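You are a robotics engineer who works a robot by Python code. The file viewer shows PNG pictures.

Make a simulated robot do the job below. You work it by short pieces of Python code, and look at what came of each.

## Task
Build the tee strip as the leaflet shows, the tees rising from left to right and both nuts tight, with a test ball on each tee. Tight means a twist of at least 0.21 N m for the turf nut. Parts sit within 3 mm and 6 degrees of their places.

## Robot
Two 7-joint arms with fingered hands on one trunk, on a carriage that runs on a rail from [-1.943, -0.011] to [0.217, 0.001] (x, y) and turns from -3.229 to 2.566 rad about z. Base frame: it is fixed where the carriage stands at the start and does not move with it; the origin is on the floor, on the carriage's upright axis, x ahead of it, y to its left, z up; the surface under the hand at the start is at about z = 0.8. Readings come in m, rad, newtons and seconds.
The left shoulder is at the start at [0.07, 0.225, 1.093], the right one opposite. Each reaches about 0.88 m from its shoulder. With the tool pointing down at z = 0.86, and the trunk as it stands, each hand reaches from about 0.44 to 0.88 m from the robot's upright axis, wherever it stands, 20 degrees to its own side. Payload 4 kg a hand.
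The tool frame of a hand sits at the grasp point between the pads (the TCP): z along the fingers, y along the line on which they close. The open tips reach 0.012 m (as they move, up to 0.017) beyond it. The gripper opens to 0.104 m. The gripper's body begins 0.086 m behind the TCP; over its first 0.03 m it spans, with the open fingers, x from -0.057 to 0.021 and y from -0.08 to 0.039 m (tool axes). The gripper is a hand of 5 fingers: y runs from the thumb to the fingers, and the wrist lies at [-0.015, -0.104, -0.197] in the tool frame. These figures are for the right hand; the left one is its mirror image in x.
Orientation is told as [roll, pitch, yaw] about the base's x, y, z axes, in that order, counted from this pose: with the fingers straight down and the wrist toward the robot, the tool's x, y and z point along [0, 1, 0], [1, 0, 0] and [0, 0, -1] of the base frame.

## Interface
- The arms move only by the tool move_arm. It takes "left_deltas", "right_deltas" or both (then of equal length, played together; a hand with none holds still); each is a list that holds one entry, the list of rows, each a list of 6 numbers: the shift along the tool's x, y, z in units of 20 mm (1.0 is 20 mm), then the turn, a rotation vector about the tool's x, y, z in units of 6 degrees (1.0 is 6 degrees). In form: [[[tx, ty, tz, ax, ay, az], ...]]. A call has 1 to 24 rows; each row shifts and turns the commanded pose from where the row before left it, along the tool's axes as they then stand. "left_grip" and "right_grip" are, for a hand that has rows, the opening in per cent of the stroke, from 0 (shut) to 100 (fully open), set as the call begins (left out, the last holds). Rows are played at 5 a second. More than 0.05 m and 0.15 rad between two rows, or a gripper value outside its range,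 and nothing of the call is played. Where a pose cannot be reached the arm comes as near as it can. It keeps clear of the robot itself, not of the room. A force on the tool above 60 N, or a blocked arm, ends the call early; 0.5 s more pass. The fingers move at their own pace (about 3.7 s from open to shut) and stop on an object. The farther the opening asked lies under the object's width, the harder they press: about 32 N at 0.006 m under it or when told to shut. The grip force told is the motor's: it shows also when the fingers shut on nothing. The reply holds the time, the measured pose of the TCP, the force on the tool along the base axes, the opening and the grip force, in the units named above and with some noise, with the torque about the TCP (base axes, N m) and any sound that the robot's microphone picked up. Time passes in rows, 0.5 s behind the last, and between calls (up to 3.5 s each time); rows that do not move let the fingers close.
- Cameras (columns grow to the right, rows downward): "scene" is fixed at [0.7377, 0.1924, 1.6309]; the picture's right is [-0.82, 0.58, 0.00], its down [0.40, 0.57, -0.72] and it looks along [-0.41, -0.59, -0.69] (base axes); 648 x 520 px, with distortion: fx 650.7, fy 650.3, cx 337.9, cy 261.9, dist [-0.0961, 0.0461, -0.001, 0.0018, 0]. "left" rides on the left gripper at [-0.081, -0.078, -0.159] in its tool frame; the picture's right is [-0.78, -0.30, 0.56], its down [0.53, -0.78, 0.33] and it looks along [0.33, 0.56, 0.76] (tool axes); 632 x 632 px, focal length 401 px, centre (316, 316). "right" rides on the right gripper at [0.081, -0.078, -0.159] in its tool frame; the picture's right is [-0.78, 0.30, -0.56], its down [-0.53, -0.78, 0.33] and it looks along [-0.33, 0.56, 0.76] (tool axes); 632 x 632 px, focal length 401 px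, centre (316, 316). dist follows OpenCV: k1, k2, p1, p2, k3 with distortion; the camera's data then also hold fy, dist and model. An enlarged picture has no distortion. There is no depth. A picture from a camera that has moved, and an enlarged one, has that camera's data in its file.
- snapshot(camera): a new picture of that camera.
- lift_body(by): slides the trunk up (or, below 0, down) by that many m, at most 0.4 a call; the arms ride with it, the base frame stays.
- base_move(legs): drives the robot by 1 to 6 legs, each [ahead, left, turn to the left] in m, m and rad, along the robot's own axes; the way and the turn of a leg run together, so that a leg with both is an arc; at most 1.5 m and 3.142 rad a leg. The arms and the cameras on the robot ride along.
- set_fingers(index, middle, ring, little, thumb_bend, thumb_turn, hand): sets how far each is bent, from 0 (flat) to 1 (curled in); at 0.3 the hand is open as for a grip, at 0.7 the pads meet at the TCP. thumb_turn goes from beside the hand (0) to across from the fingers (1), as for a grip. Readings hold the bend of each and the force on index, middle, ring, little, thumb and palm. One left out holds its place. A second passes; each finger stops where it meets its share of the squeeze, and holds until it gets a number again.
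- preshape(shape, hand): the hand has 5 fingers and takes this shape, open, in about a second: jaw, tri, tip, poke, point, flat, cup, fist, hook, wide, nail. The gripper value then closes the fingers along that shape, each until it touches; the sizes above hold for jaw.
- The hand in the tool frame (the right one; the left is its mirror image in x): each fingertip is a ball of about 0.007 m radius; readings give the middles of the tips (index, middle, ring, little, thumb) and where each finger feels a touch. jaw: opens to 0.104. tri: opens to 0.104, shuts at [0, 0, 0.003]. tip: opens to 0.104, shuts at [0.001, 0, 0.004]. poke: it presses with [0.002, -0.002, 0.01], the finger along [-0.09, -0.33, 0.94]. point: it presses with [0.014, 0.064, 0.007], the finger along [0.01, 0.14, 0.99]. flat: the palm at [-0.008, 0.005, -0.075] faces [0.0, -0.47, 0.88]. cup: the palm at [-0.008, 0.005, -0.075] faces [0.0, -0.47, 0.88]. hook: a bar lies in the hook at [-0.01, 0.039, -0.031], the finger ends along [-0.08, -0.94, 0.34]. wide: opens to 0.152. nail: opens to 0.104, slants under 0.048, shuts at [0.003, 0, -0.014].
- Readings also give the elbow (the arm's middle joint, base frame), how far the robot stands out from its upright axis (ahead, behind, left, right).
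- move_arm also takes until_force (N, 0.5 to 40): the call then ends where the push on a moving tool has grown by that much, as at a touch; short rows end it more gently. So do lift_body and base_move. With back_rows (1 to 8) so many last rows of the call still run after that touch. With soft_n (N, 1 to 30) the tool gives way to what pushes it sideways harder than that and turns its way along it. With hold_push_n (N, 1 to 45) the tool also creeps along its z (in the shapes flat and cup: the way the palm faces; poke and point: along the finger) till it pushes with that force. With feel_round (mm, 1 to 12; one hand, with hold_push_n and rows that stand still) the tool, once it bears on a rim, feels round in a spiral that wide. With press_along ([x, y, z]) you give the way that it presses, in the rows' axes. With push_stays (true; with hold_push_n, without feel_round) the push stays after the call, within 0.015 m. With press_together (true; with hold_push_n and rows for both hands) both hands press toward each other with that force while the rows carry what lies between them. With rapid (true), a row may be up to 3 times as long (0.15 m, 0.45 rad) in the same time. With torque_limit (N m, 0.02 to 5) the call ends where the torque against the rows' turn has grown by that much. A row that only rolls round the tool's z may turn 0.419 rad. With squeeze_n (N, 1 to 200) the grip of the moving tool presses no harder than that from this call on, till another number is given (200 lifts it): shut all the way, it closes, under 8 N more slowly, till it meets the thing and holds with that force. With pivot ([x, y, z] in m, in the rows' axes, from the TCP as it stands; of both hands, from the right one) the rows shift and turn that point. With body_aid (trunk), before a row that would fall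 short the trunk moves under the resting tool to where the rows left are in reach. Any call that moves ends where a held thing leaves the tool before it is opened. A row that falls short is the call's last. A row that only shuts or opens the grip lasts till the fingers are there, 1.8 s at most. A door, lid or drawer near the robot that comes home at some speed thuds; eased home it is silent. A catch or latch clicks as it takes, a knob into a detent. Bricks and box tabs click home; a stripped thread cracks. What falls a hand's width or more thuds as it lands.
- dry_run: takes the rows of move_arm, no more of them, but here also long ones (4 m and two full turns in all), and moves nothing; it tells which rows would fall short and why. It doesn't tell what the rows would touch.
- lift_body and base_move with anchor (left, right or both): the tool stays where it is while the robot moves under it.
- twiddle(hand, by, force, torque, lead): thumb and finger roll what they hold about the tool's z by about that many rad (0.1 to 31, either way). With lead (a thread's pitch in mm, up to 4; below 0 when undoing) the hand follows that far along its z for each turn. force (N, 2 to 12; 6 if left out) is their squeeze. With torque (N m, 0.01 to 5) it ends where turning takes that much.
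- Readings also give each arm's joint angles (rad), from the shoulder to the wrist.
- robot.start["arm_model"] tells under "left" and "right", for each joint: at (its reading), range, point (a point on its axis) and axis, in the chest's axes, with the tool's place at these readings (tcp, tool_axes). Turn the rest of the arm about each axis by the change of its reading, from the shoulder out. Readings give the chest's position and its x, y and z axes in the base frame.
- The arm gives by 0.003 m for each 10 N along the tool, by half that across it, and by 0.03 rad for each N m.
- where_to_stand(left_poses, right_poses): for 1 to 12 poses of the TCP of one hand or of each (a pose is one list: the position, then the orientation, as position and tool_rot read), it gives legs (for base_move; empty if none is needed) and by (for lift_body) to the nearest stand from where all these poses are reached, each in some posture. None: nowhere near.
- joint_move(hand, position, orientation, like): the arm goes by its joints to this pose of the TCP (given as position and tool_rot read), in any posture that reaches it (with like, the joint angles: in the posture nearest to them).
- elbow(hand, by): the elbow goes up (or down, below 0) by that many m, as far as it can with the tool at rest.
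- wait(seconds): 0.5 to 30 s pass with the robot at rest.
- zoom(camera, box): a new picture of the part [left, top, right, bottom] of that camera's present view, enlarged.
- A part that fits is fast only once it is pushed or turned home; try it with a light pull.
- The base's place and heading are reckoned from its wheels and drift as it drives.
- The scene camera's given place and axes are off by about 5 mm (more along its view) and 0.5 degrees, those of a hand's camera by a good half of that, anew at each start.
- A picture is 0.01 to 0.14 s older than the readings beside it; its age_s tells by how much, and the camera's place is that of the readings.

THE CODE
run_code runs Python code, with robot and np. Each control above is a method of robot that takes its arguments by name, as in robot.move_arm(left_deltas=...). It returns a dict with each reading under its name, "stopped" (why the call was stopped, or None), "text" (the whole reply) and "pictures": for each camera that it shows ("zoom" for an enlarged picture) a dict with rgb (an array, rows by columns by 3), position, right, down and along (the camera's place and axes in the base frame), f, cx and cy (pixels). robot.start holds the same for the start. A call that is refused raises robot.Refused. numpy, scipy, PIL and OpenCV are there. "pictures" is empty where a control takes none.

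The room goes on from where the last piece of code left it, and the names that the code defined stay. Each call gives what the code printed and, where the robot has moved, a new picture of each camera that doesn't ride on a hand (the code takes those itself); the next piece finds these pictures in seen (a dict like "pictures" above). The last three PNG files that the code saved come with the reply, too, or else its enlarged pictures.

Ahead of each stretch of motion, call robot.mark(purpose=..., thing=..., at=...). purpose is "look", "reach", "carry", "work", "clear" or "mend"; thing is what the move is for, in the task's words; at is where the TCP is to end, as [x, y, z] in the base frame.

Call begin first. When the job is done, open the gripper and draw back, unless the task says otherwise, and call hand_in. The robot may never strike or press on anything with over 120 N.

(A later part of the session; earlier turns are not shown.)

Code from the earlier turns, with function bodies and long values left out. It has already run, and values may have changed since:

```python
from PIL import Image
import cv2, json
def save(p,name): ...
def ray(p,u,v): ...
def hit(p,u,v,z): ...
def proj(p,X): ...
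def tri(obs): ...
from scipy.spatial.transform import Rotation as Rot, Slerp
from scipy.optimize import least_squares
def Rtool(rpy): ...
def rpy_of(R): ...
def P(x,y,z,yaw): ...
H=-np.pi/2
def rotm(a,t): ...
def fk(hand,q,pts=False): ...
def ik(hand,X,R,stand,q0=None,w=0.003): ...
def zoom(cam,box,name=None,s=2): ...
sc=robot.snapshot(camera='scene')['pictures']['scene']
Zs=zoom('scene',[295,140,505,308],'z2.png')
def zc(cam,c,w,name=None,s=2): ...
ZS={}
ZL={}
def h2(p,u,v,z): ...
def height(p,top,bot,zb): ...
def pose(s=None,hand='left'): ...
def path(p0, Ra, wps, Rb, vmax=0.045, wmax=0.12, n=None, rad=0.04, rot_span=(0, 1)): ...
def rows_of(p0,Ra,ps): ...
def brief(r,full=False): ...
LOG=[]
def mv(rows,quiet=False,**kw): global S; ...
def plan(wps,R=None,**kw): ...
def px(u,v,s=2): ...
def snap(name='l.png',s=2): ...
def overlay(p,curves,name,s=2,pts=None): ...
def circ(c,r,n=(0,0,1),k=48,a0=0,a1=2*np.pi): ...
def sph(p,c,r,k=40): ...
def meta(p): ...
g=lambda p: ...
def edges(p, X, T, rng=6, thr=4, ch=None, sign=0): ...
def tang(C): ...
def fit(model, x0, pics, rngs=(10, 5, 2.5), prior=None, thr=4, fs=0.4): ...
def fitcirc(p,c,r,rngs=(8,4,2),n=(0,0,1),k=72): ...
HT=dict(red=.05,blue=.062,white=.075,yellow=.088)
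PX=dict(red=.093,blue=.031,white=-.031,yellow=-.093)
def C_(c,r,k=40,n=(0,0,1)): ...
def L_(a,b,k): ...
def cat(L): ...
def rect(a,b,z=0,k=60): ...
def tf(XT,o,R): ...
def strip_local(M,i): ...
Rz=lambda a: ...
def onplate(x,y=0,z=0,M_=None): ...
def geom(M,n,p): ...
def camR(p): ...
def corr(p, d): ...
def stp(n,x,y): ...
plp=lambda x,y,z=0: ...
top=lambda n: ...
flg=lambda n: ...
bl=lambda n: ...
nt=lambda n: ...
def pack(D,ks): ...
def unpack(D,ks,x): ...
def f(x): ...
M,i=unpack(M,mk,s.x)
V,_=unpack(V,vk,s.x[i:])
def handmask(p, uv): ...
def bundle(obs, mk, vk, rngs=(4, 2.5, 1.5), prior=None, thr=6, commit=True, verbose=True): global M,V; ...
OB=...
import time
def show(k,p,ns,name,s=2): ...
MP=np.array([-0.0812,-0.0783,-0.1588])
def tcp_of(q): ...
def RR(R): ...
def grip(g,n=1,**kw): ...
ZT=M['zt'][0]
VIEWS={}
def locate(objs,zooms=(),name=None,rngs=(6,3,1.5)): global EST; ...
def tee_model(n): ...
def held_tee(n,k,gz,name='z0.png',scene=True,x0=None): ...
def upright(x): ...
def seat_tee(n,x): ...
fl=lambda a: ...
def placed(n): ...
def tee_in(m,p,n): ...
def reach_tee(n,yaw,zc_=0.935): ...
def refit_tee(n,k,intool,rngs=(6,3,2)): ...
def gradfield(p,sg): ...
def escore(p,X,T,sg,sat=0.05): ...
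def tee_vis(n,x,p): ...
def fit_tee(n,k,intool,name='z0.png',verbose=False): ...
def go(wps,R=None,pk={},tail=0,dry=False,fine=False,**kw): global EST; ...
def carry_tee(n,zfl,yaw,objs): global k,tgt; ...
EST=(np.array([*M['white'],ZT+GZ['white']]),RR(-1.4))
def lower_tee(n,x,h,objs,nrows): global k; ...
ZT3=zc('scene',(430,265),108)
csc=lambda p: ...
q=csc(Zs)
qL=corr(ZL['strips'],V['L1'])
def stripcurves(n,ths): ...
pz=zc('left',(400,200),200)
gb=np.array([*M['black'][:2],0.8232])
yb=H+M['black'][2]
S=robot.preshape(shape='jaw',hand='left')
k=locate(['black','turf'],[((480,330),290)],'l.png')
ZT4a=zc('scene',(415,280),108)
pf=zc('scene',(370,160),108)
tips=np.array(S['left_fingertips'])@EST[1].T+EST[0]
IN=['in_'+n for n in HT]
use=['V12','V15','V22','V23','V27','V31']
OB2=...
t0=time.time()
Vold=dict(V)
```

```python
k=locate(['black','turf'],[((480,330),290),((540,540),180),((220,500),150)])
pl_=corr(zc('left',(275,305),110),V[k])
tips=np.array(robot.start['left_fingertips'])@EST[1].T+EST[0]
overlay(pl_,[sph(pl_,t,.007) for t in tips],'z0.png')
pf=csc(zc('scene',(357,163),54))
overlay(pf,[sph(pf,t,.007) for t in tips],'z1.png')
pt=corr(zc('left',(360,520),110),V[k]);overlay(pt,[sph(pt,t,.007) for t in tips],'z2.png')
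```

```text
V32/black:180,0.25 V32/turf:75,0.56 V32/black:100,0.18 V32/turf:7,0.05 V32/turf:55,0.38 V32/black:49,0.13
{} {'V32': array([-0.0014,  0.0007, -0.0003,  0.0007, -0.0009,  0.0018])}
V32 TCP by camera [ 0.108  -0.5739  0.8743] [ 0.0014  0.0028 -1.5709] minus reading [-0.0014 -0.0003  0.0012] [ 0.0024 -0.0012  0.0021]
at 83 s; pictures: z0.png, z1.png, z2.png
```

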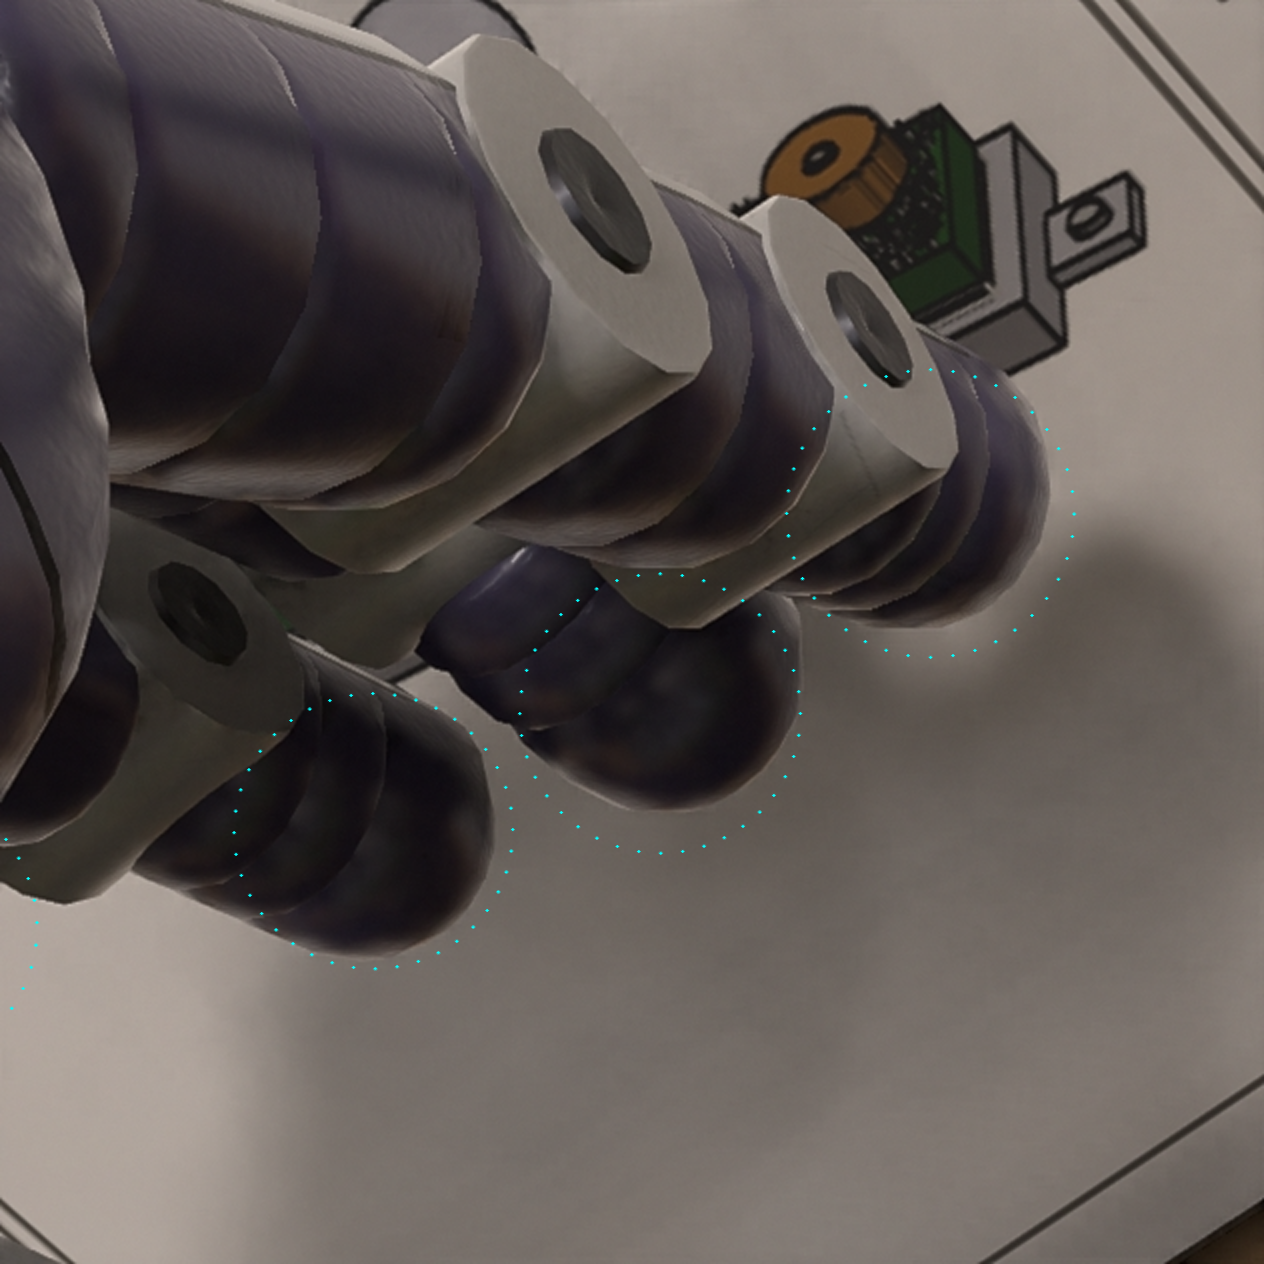

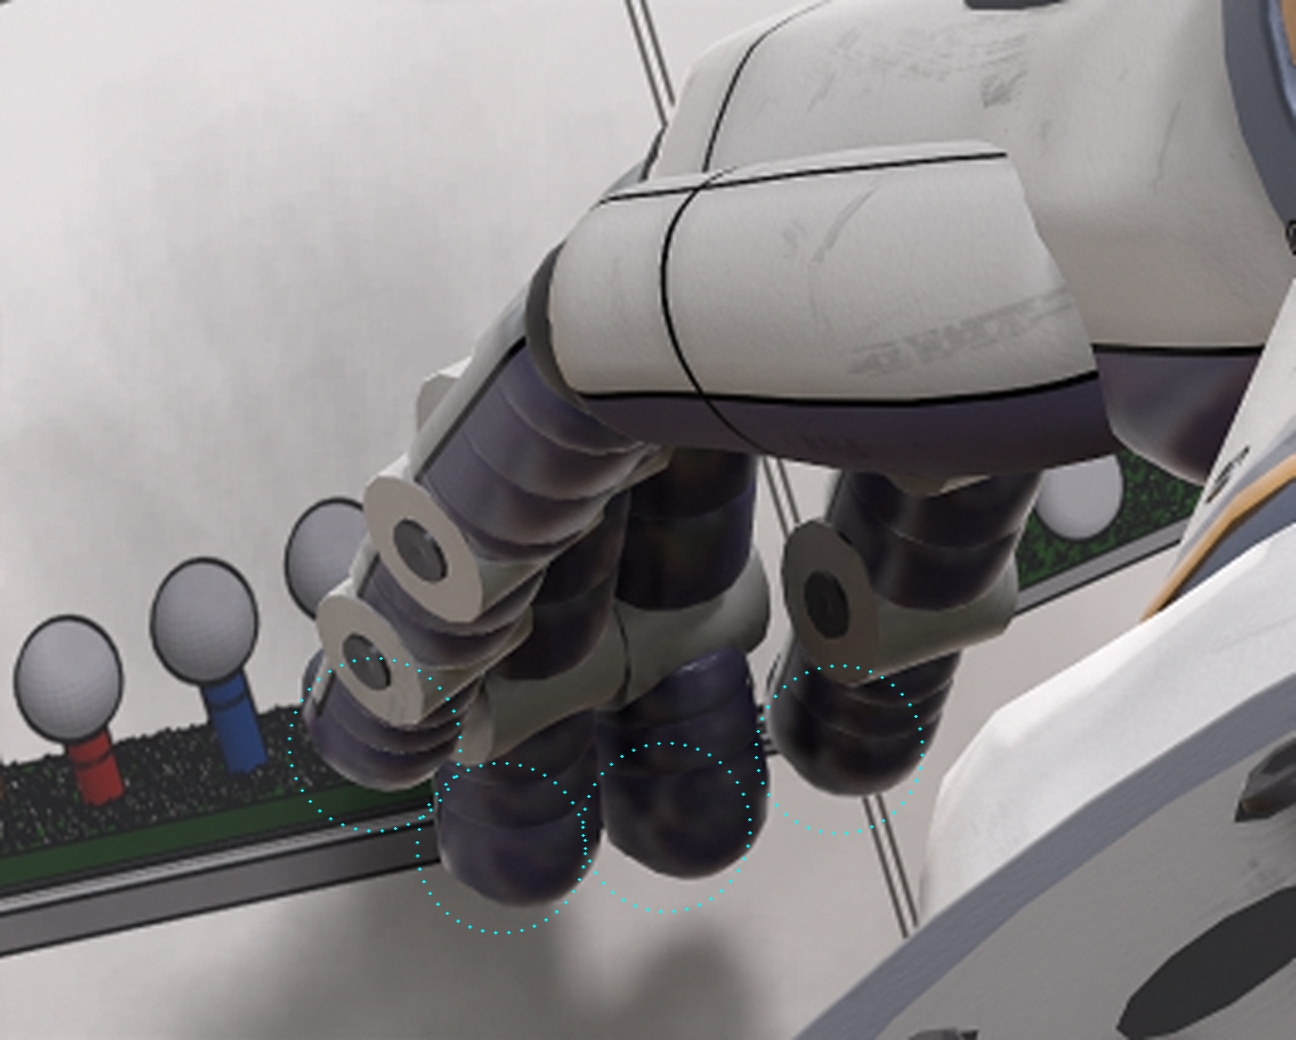

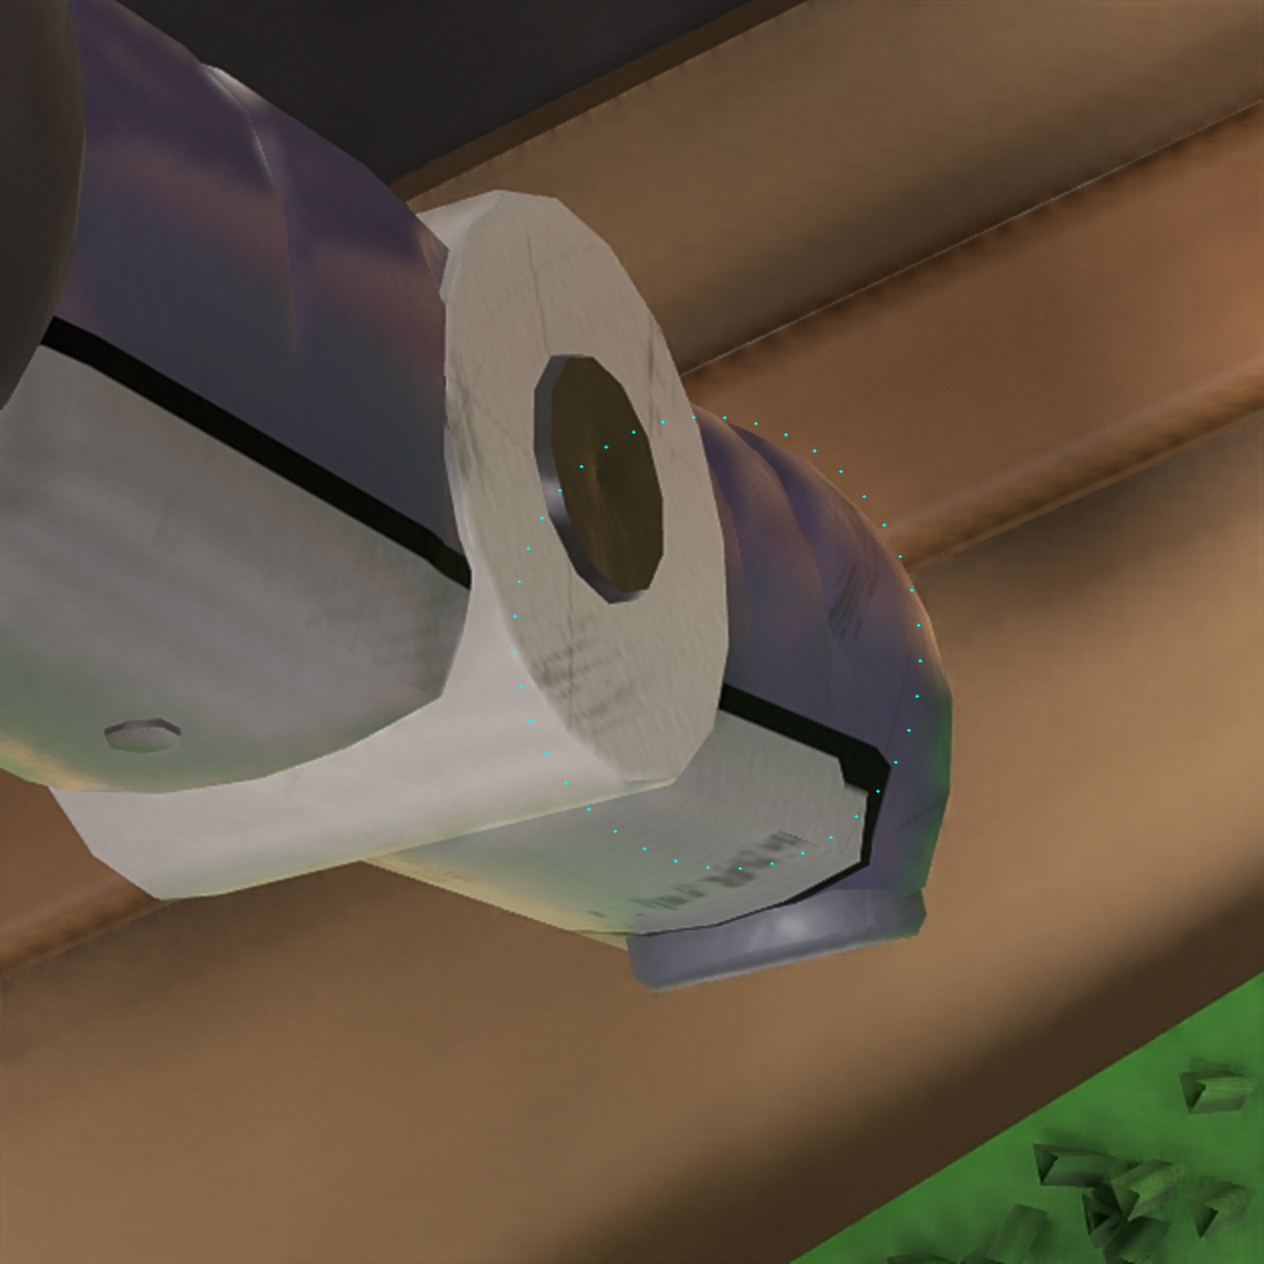

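```python
for i,(a,b) in enumerate([((912,490),(854,716)),((667,674),(686,797)),((359,821),(520,825))]):
    X,e=tri([(pl_,*px(*a)),(pf,*px(*b))]);t=EST[1].T@(X-EST[0]);print(t,t-robot.start['left_fingertips'][i],e)
d=np.array([EST_[0]-np.array(s['left_position']) for _,s,EST_ in VIEWS.values()]);print(d.mean(0),d.std(0))
for l in LOG:
    if l['left_grip_force']<1: print(l['left_width'],l['left_bend'],np.array(l['left_fingertips'])[[0,1,4]].ravel())
```

```text
[-0.0071  0.0574  0.0001] [-0.001  -0.0008 -0.0033] [0.0001, 0.0001]
[0.0097 0.0585 0.0018] [-0.0022  0.0002 -0.002 ] [0.0001, 0.0001]
[ 0.0267  0.0588 -0.0025] [-0.0011 -0.0012 -0.0026] [0.0, 0.0]
[-0.0003 -0.      0.0007] [0.0008 0.0008 0.0007]
0.0491 [0.51, 0.51, 0.95, 0.96, 0.51, 1.0] [-0.0082  0.0317  0.0034  0.0086  0.0322  0.003  -0.0005 -0.0318  0.0036]
0.0313 [0.58, 0.58, 0.95, 0.96, 0.58, 1.0] [-0.0078  0.0234  0.0041  0.009   0.023   0.004   0.0002 -0.0239  0.0032]
0.0357 [0.56, 0.57, 0.96, 0.97, 0.56, 1.0] [-0.0089  0.0253  0.004   0.0077  0.025   0.0037  0.0003 -0.0263  0.0034]
0.0357 [0.56, 0.57, 0.95, 0.96, 0.56, 1.0] [-0.0089  0.0253  0.004   0.0077  0.025   0.0037  0.0003 -0.0263  0.0034]
0.0373 [0.56, 0.56, 0.95, 0.97, 0.56, 1.0] [-0.0078  0.0262  0.0033  0.0091  0.0263  0.0031  0.0011 -0.0269  0.0024]
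0.0372 [0.56, 0.56, 0.95, 0.96, 0.56, 1.0] [-0.0078  0.0262  0.0033  0.0091  0.0263  0.0031  0.0011 -0.0269  0.0024]
0.0349 [0.56, 0.57, 0.96, 0.97, 0.56, 1.0] [-0.0087  0.0251  0.0045  0.0086  0.024   0.0041  0.0007 -0.0257  0.0031]
0.0349 [0.56, 0.57, 0.95, 0.96, 0.56, 1.0] [-0.0087  0.0251  0.0045  0.0086  0.024   0.0041  0.0007 -0.0257  0.0031]
0.0365 [0.55, 0.56, 0.96, 0.96, 0.57, 1.0] [-0.0096  0.0261  0.0038  0.0078  0.0262  0.0037  0.0004 -0.0271  0.0031]
0.0741 [0.42, 0.42, 0.95, 0.96, 0.41, 0.99] [-0.0088  0.0418  0.0034  0.0076  0.043   0.004  -0.0001 -0.0438  0.0034]
at 83 s; pictures: none, as the robot has not moved
```

```python
_,s12,e12=VIEWS['V12']
b=e12[0]+e12[1]@np.array([0,-.001,.0395])
pp=csc(zc('scene',proj(corr(sc,Vold['sc']),b+[0,0,.02]),108))
for dd in ([0,0,0],[-.001,-.0007,-.0022]):
    t=e12[0]+e12[1]@(np.array(s12['left_fingertips'][1])+dd);print(dd,(proj(pp,t)+.5)*2-.5, ((proj(pp,sph(pp,t,.007))+.5)*2-.5).max(0))
print('seen: centre about (552,422), bottom 468')
```

```text
[0, 0, 0] [545.7994 430.6714] [595.5072 480.119 ]
[-0.001, -0.0007, -0.0022] [555.1524 418.5813] [604.93   468.0901]
seen: centre about (552,422), bottom 468
at 85 s; pictures: 210_zoom.png
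```

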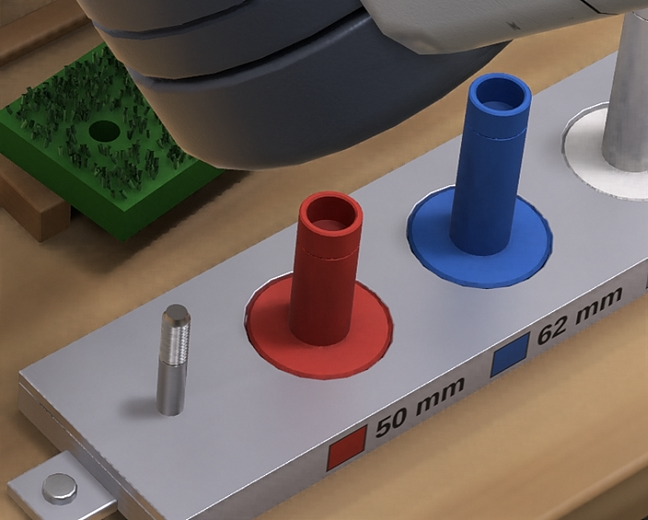

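```python
MP=MP+np.array([.0007,.0006,.0019]);BIAS=np.array([-.001,.0006,.0026])
def pose(s=None,hand='left'):
    s=S if s is None else s
    return np.array(s[hand+'_position'],float)+BIAS,Rtool(s[hand+'_tool_rot'])
EST=tcp_of(corr(VIEWS[k][0][0][1],V[k]));print(EST[0])
gb=np.array([*M['black'][:2],0.8229])
go([gb],yb,dict(n=6),fine=True,left_grip=66);brief(S,True);print(S['left_bend'])
k=locate(['black','turf'],[((480,300),290),((540,540),180)],'l.png')
pl_=corr(zc('left',(335,400),200),V[k]);tips=np.array(S['left_fingertips'])@EST[1].T+EST[0];print(tips)
overlay(pl_,[sph(pl_,t,.007) for t in tips],'z0.png')
```

```text
[ 0.1073 -0.5733  0.8762]
t 88.7 stop: None pos [0.11, -0.5732, 0.8206] rot [-0.006, -0.002, -1.571] F [-0.3, 0.4, 0.4] T [0.0, 0.02, 0.01] w 0.0692 gf 0.2 ff [0.2, 0.0, 0.0, 0.0, 0.1, 0.0]
    ["left joints allow a turn about the tool's z of: [0.524, -0.873]"]
t 88.7 stop: None pos [0.11, -0.5732, 0.8206] rot [-0.006, -0.002, -1.571] F [-0.3, 0.4, 0.4] T [0.0, 0.02, 0.01] w 0.0692 gf 0.2 ff [0.2, 0.0, 0.0, 0.0, 0.1, 0.0]
    ["left joints allow a turn about the tool's z of: [0.524, -0.873]"]
   q [0.838, 0.115, -1.473, 1.101, 0.311, -0.855, 1.079] elbow [0.3234, -0.2428, 1.1252] tips [[-0.0064, 0.0405, 0.0032], [0.0112, 0.0408, 0.0038], [0.0285, 0.0422, 0.0012], [0.0426, 0.0429, -0.0131], [-0.0012, -0.0421, 0.0029]] chest [0.0003, 0.0005, 1.3532]
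[0.44, 0.44, 0.43, 0.44, 0.43, 0.99]
V33/black:124,0.24 V33/turf:58,0.26 V33/black:100,0.31 V33/turf:4,0.17 V33/turf:27,0.78
{} {'V33': array([-0.0009, -0.0005,  0.0007,  0.0019, -0.0001,  0.0011])}
V33 TCP by camera [ 0.1078 -0.573   0.8237] [-0.0039 -0.0019 -1.5698] minus reading [-0.0012 -0.0004  0.0005] [0.0021 0.0001 0.0012]
[[ 0.1014 -0.6135  0.8206]
 [ 0.119  -0.6138  0.8199]
 [ 0.1363 -0.6152  0.8225]
 [ 0.1505 -0.6158  0.8367]
 [ 0.1065 -0.5309  0.8207]]
at 89 s; pictures: scene, l.png, z0.png
```

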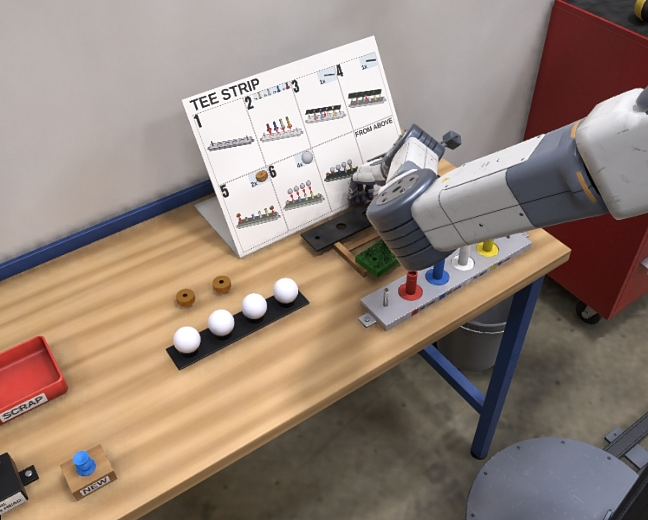

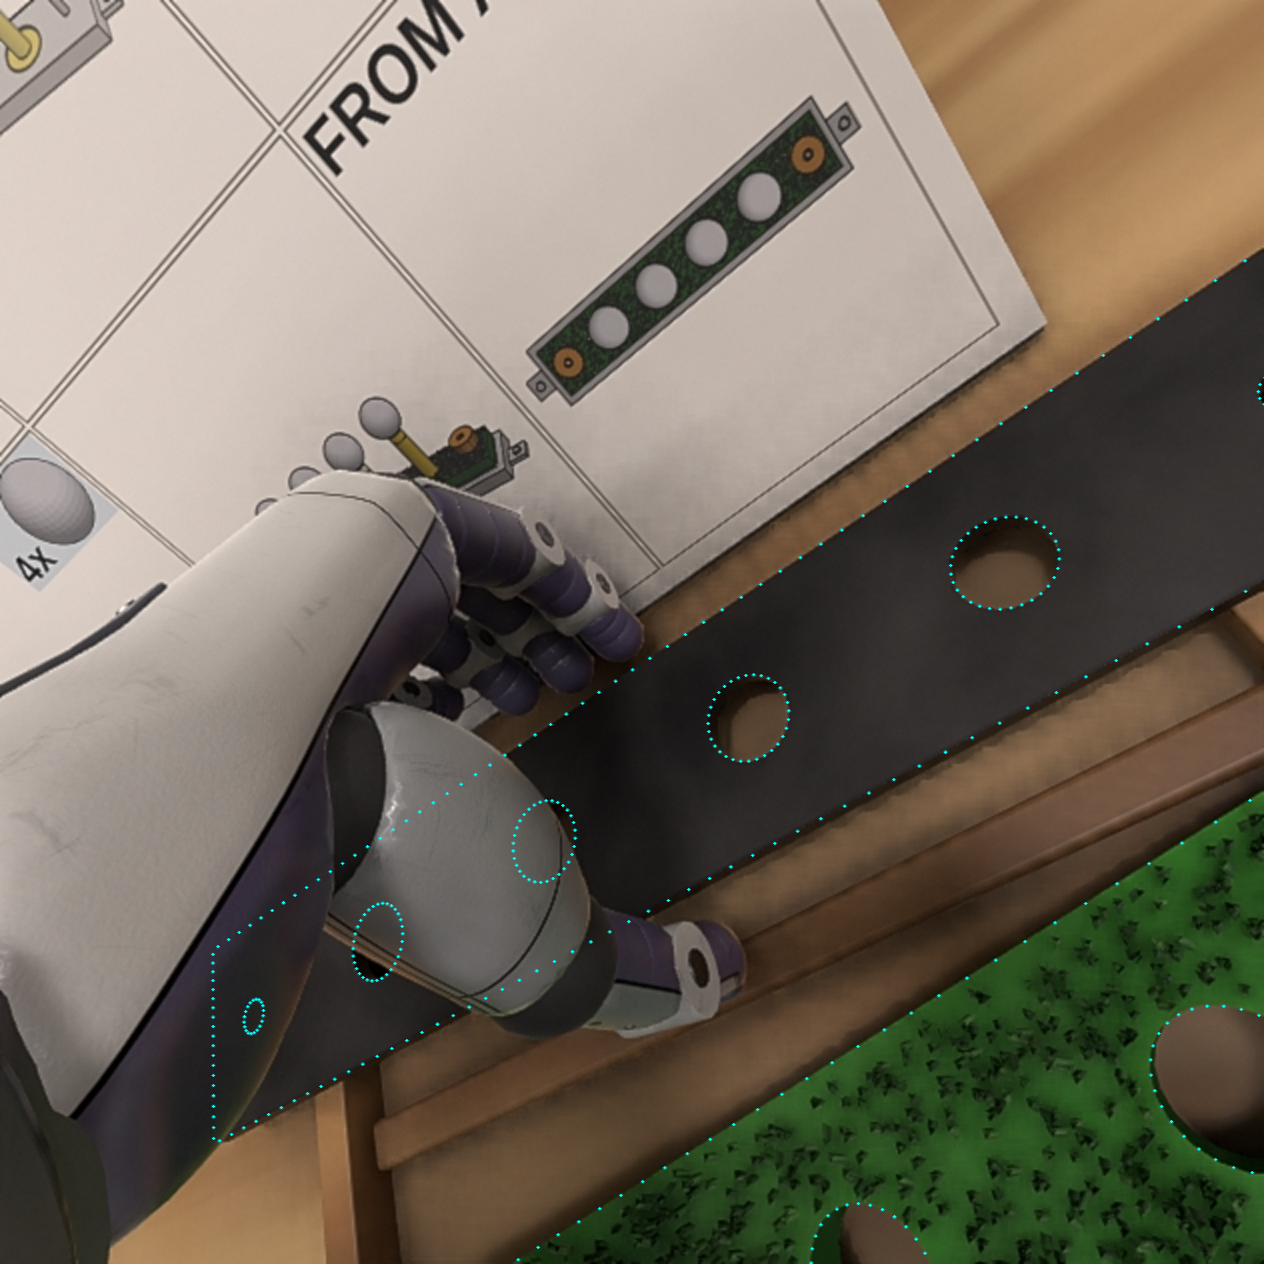

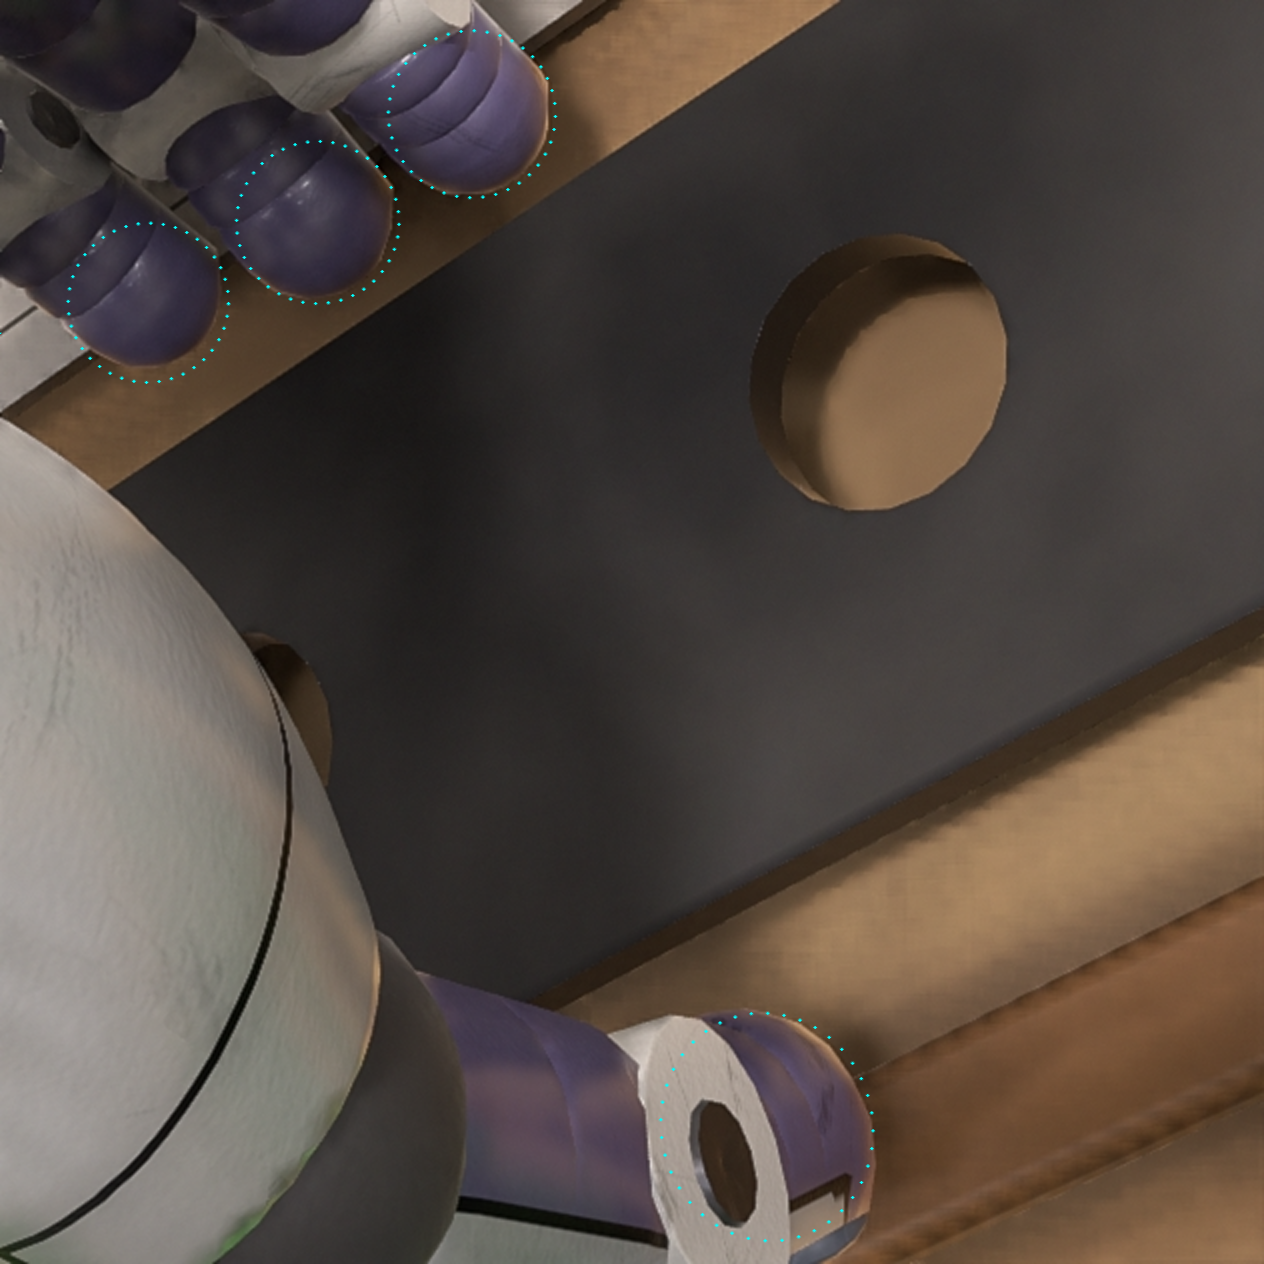

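```python
go([EST[0]+[0,0,-.0012]],None,dict(n=1),left_grip=60,squeeze_n=14)
S=robot.set_fingers(index=.58,middle=.58,thumb_bend=.58,hand='left');brief(S,True);print(S['left_bend'])
k=locate(['black','turf'],[((480,300),290),((540,540),180)],'l.png')
print(np.array(S['left_fingertips'])@EST[1].T+EST[0])
zc('left',(335,400),200,'z0.png');
```

```text
t 89.4 stop: None pos [0.1103, -0.5734, 0.8196] rot [-0.006, -0.002, -1.571] F [0.2, -0.3, 0.1] T [-0.02, -0.02, -0.03] w 0.0593 gf 0.1 ff [0.1, 0.0, 0.0, 0.0, 0.0, 0.0]
    ["left joints allow a turn about the tool's z of: [0.524, -0.873]"]
t 90.4 stop: None pos [0.1108, -0.5731, 0.82] rot [-0.004, -0.002, -1.572] F [0.2, 0.6, 1.7] T [-0.03, 0.01, -0.04] w 0.0516 gf 8.2 ff [4.3, 3.6, 0.0, 0.0, 8.7, 0.1]
    ['left_mean force: [0.43, 0.27, 0.35]', 'left_touch: [[-0.0068, 0.0288, 0.0047], [0.0115, 0.0296, 0.0049], -, -, [-0.0013, -0.0268, 0.0047]]', 'right_mean force: [-0.1, 0.21, -0.15]']
   q [0.836, 0.115, -1.473, 1.1, 0.309, -0.852, 1.077] elbow [0.3256, -0.2393, 1.1244] tips [[-0.0068, 0.034, 0.003], [0.0112, 0.0335, 0.0057], [0.0282, 0.0386, 0.0008], [0.0431, 0.0416, -0.0122], [-0.0006, -0.0312, 0.0046]] chest [0.0004, 0.0009, 1.3532]
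[0.49, 0.49, 0.46, 0.46, 0.56, 0.99]
V34/black:122,0.18 V34/turf:57,0.06 V34/black:90,0.34 V34/turf:4,1.03 V34/turf:24,1.45
{} {'V34': array([-0.0001,  0.0005, -0.0005,  0.0011, -0.0015,  0.0011])}
V34 TCP by camera [ 0.1088 -0.5725  0.8221] [-0.0015 -0.0026 -1.5703] minus reading [-0.001  -0.     -0.0005] [ 0.0025 -0.0006  0.0017]
[[ 0.102  -0.6066  0.8192]
 [ 0.12   -0.6061  0.8165]
 [ 0.137  -0.6111  0.8214]
 [ 0.1519 -0.6141  0.8344]
 [ 0.1082 -0.5414  0.8175]]
at 90 s; pictures: scene, l.png, z0.png
```

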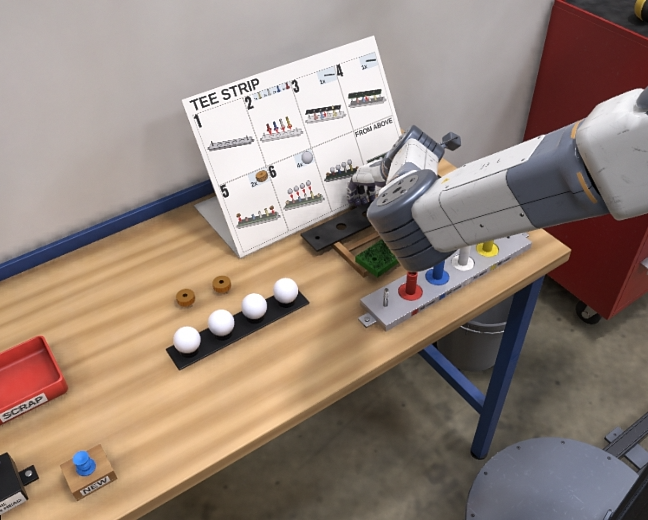

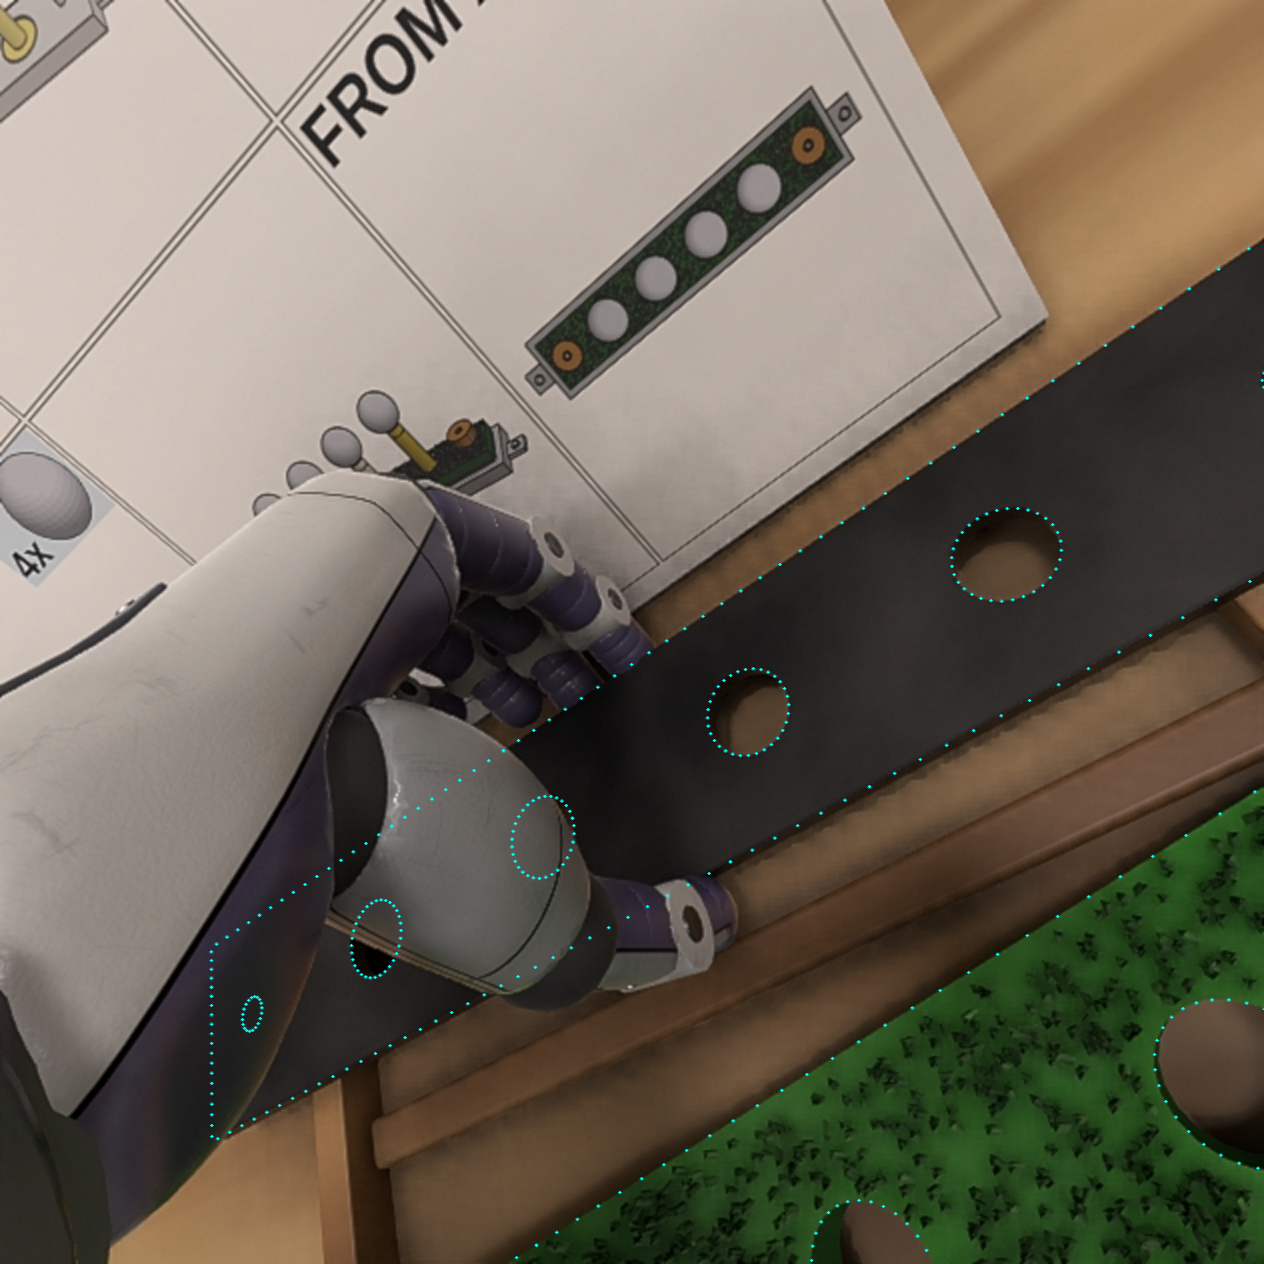

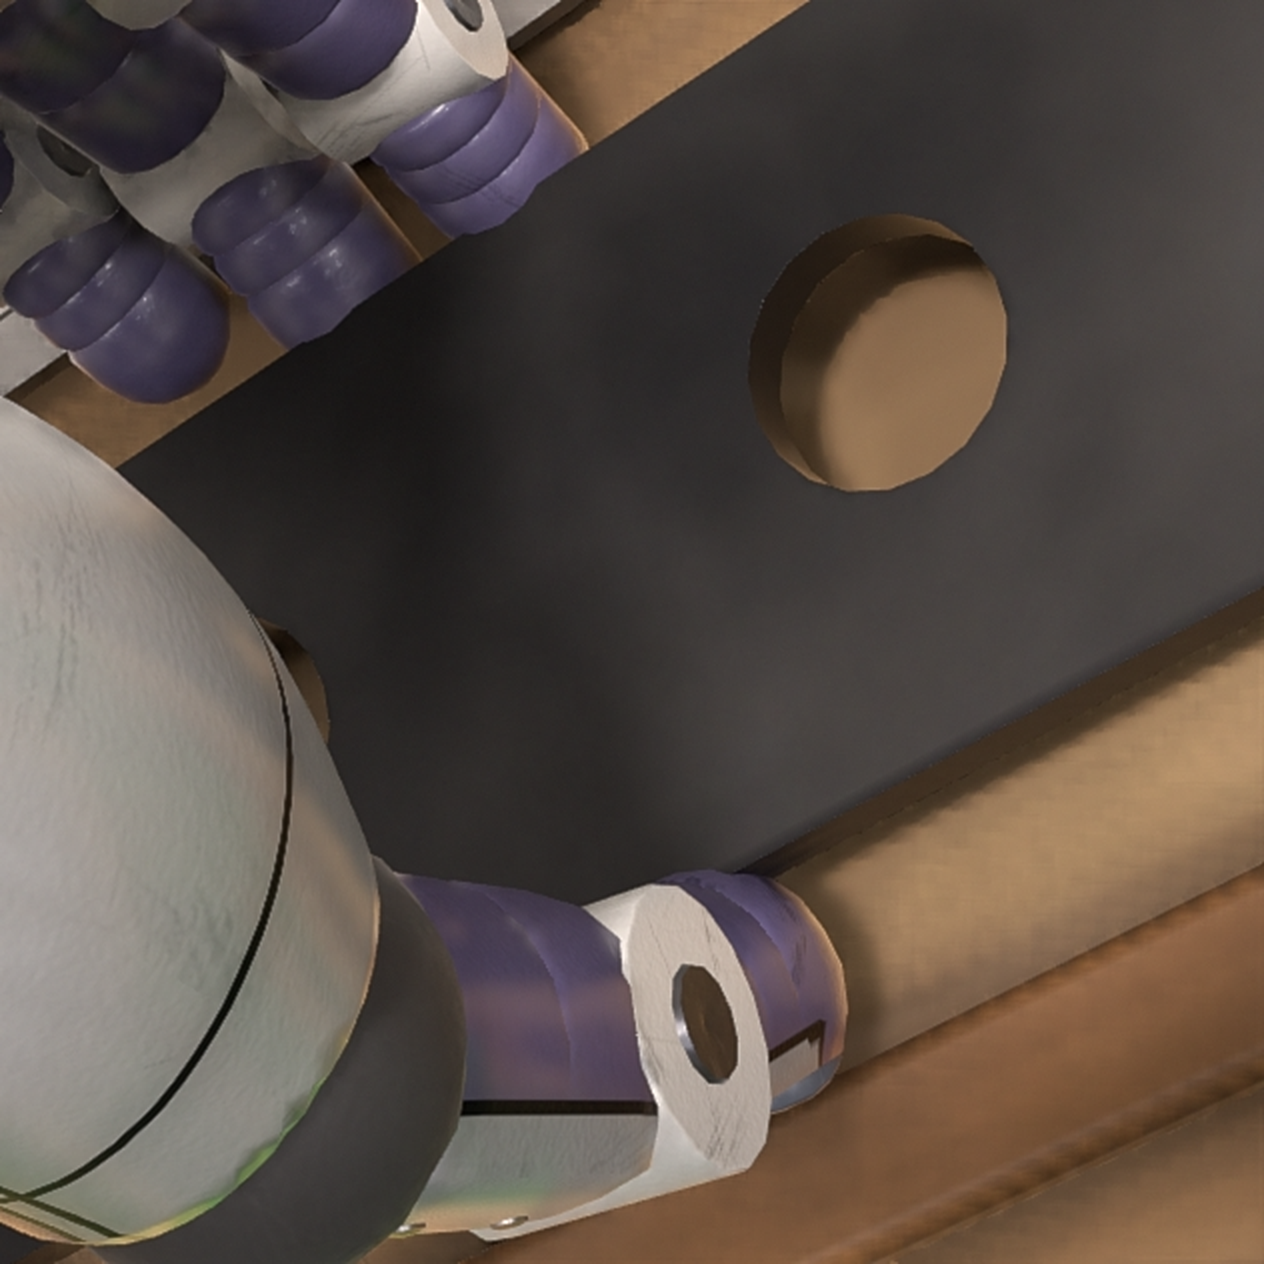

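```python
G_black=(EST[1].T@(np.array([*M['black'][:2],ZT+M['hb'][0]])-EST[0]),EST[1].T@Rz(M['black'][2]));print(G_black[0])
robot.mark(purpose="carry",thing="black strip",at=fl(onplate(0,0,.012)))
go([EST[0]+[0,0,.075],[.1085,-.46,.925]],None,dict(vmax=.022,rad=.04))
k=locate(['turf','plate','studs','in_red','in_blue','in_white'],[((480,480),290),((300,530),200)],'l.png')
```

```text
[-0.      0.0007 -0.0003]
t 93.1 stop: None pos [0.1104, -0.4615, 0.9214] rot [-0.006, -0.002, -1.571] F [0.6, 0.0, -2.0] T [-0.02, -0.02, 0.01] w 0.0516 gf 8.5 ff [5.0, 3.4, 0.0, 0.0, 8.3, 0.0]
    ['left_touch: [[-0.0073, 0.0301, 0.0044], [0.0108, 0.0291, 0.0049], -, -, [-0.0018, -0.0258, 0.0042]]', "left joints allow a turn about the tool's z of: [3.84, -1.92]"]
V35/turf:47,0.35 V35/plate:53,0.43 V35/in_red:8,0.05 V35/in_blue:54,0.23 V35/in_white:59,0.25 V35/turf:27,0.10 V35/plate:31,0.16 V35/in_blue:48,0.35 V35/in_white:63,0.14 V35/turf:20,0.07 V35/plate:29,0.17 V35/in_red:10,0.50 V35/in_blue:30,0.41
{} {'V35': array([-0.0009, -0.0006, -0.0015,  0.0018, -0.0016,  0.0012])}
V35 TCP by camera [ 0.1086 -0.4611  0.924 ] [-0.0027 -0.002  -1.5694] minus reading [-0.0008 -0.0002  0.    ] [ 0.0033 -0.      0.0016]
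at 93 s; pictures: scene, l.png
```

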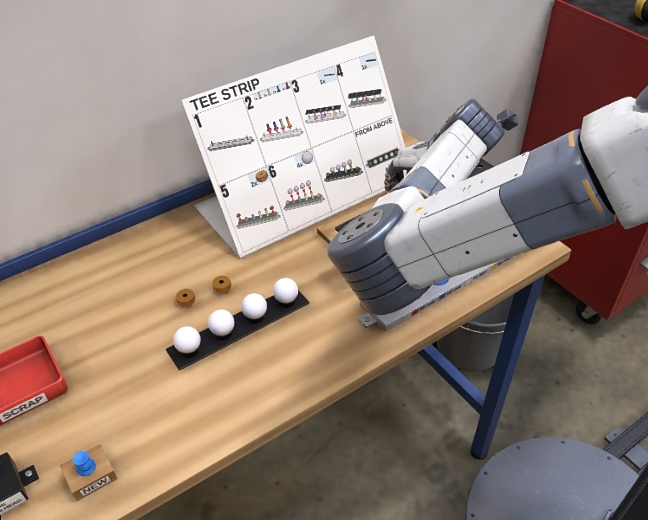

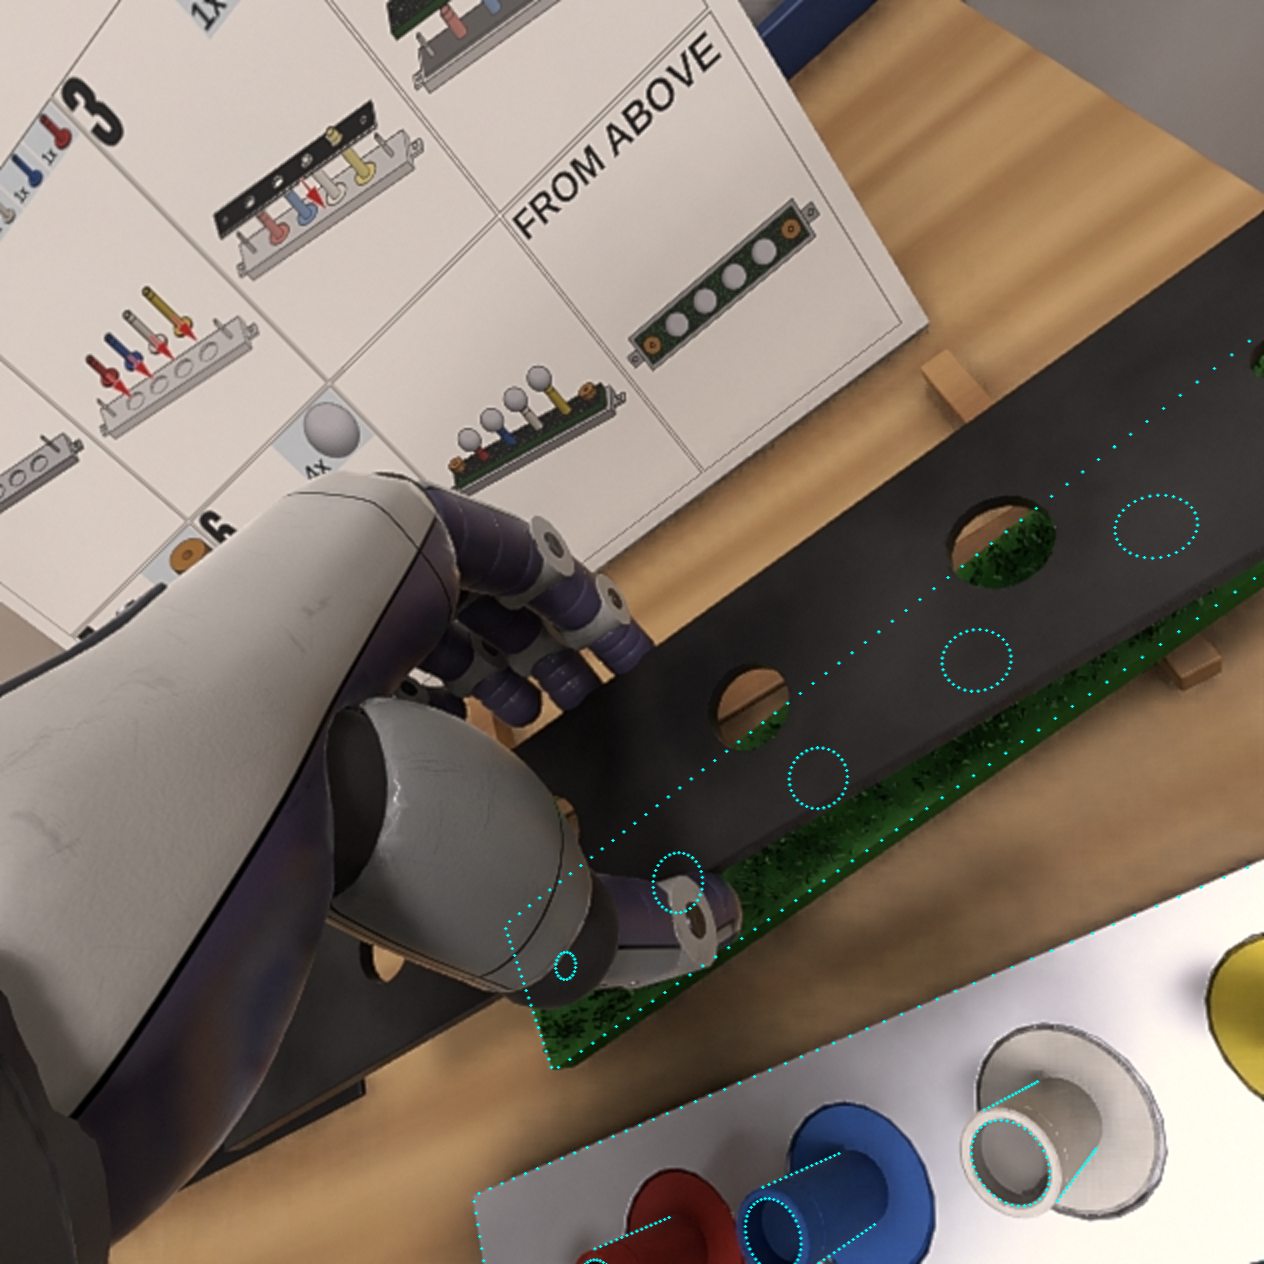

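```python
TH=dict(black=.005,turf=.013)
def strip_pts(n):
    i=0 if n=='black' else 1;a,b=M['sl'];t=TH[n];L=rect(a,b,0,130)+[L_([-a,b,-t],[a,b,-t],130)]
    L+=[C_([x,0,0],M['rh'][i],64) for x in PX.values()]+[C_([x,0,0],M['rs'][i],32) for x in (.148,-.148)]
    return cat(L)
def strip_fit(n,k,G,name='z0.png',rngs=(8,4,2),man=None,mask=None,pics=None):
    base=corr(VIEWS[k][0][0][1],V[k]);X0,T0=strip_pts(n)
    c0=EST[0]+EST[1]@G[0];Rr=EST[1]@G[1]
    uv=proj(base,X0@Rr.T+c0);vis=~handmask(base,uv)
    tips=np.array(S['left_fingertips'])@EST[1].T+EST[0]
    for j in (0,1,4):
        th=cv2.convexHull(proj(base,np.r_[sph(base,tips[j],.009),sph(base,tips[j]+EST[1]@[0,-.012 if j==4 else .012,-.035],.014 if j==4 else .009)]).astype(np.float32))
        vis&=np.array([cv2.pointPolygonTest(th,(float(a),float(b)),False)<0 for a,b in uv])
    if mask is not None: vis&=mask(base,uv,X0)
    X0,T0=X0[vis],T0[vis]
    def m(x,p):
        R=Rot.from_rotvec(x[3:]).as_matrix()@Rr;return X0@R.T+c0+x[:3],T0@R.T
    x=np.zeros(6)
    if man:
        x=least_squares(lambda x:np.r_[np.concatenate([proj(base,Rot.from_rotvec(x[3:]).as_matrix()@Rr@np.array(a)+c0+x[:3])-px(*b) for a,b in man]),x/np.r_[[.001]*3,[.03]*3]],x).x
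    pr=lambda y:y/np.r_[[.003]*3,[.05]*3]
    x,E,q=fit(m,x,[base],rngs,thr=4,prior=pr)
    if pics is None: pics=[zc('left',c,w) for c,w in [((530,245),200),((380,365),170),((170,510),190)]]
    cp=[corr(p,V[k]) for p in pics]
    x,E,q=fit(m,x,[base]+cp,(4,2.5,1.5),thr=3,prior=pr)
    c=c0+x[:3];R=Rot.from_rotvec(x[3:]).as_matrix()@Rr
    print(n,'centre',c,'rpy',Rot.from_matrix(R).as_euler('xyz'),q,'moved in hand',x)
    if name:
        ims=[]
        for p in [base]+cp:
            overlay(p,[m(x,p)[0]],'tmp.jpg',1);ims.append(np.array(Image.open('tmp.jpg')))
        Image.fromarray(np.vstack([np.hstack(ims[:2]),np.hstack(ims[2:])])).save(name)
    return (EST[1].T@(c-EST[0]),EST[1].T@R),c,R
G_black,c,Rs=strip_fit('black',k,G_black,man=[([-.093,0,0],(1002,542)),([-.031,0,0],(749,707))])
```

```text
black centre [ 0.1078 -0.4613  0.9249] rpy [ 0.0079 -0.0086  0.0436] (508, 0.33, 0.85) moved in hand [-0.0008  0.0005  0.0005  0.0076 -0.0095  0.0401]
at 93 s; pictures: z0.png
```

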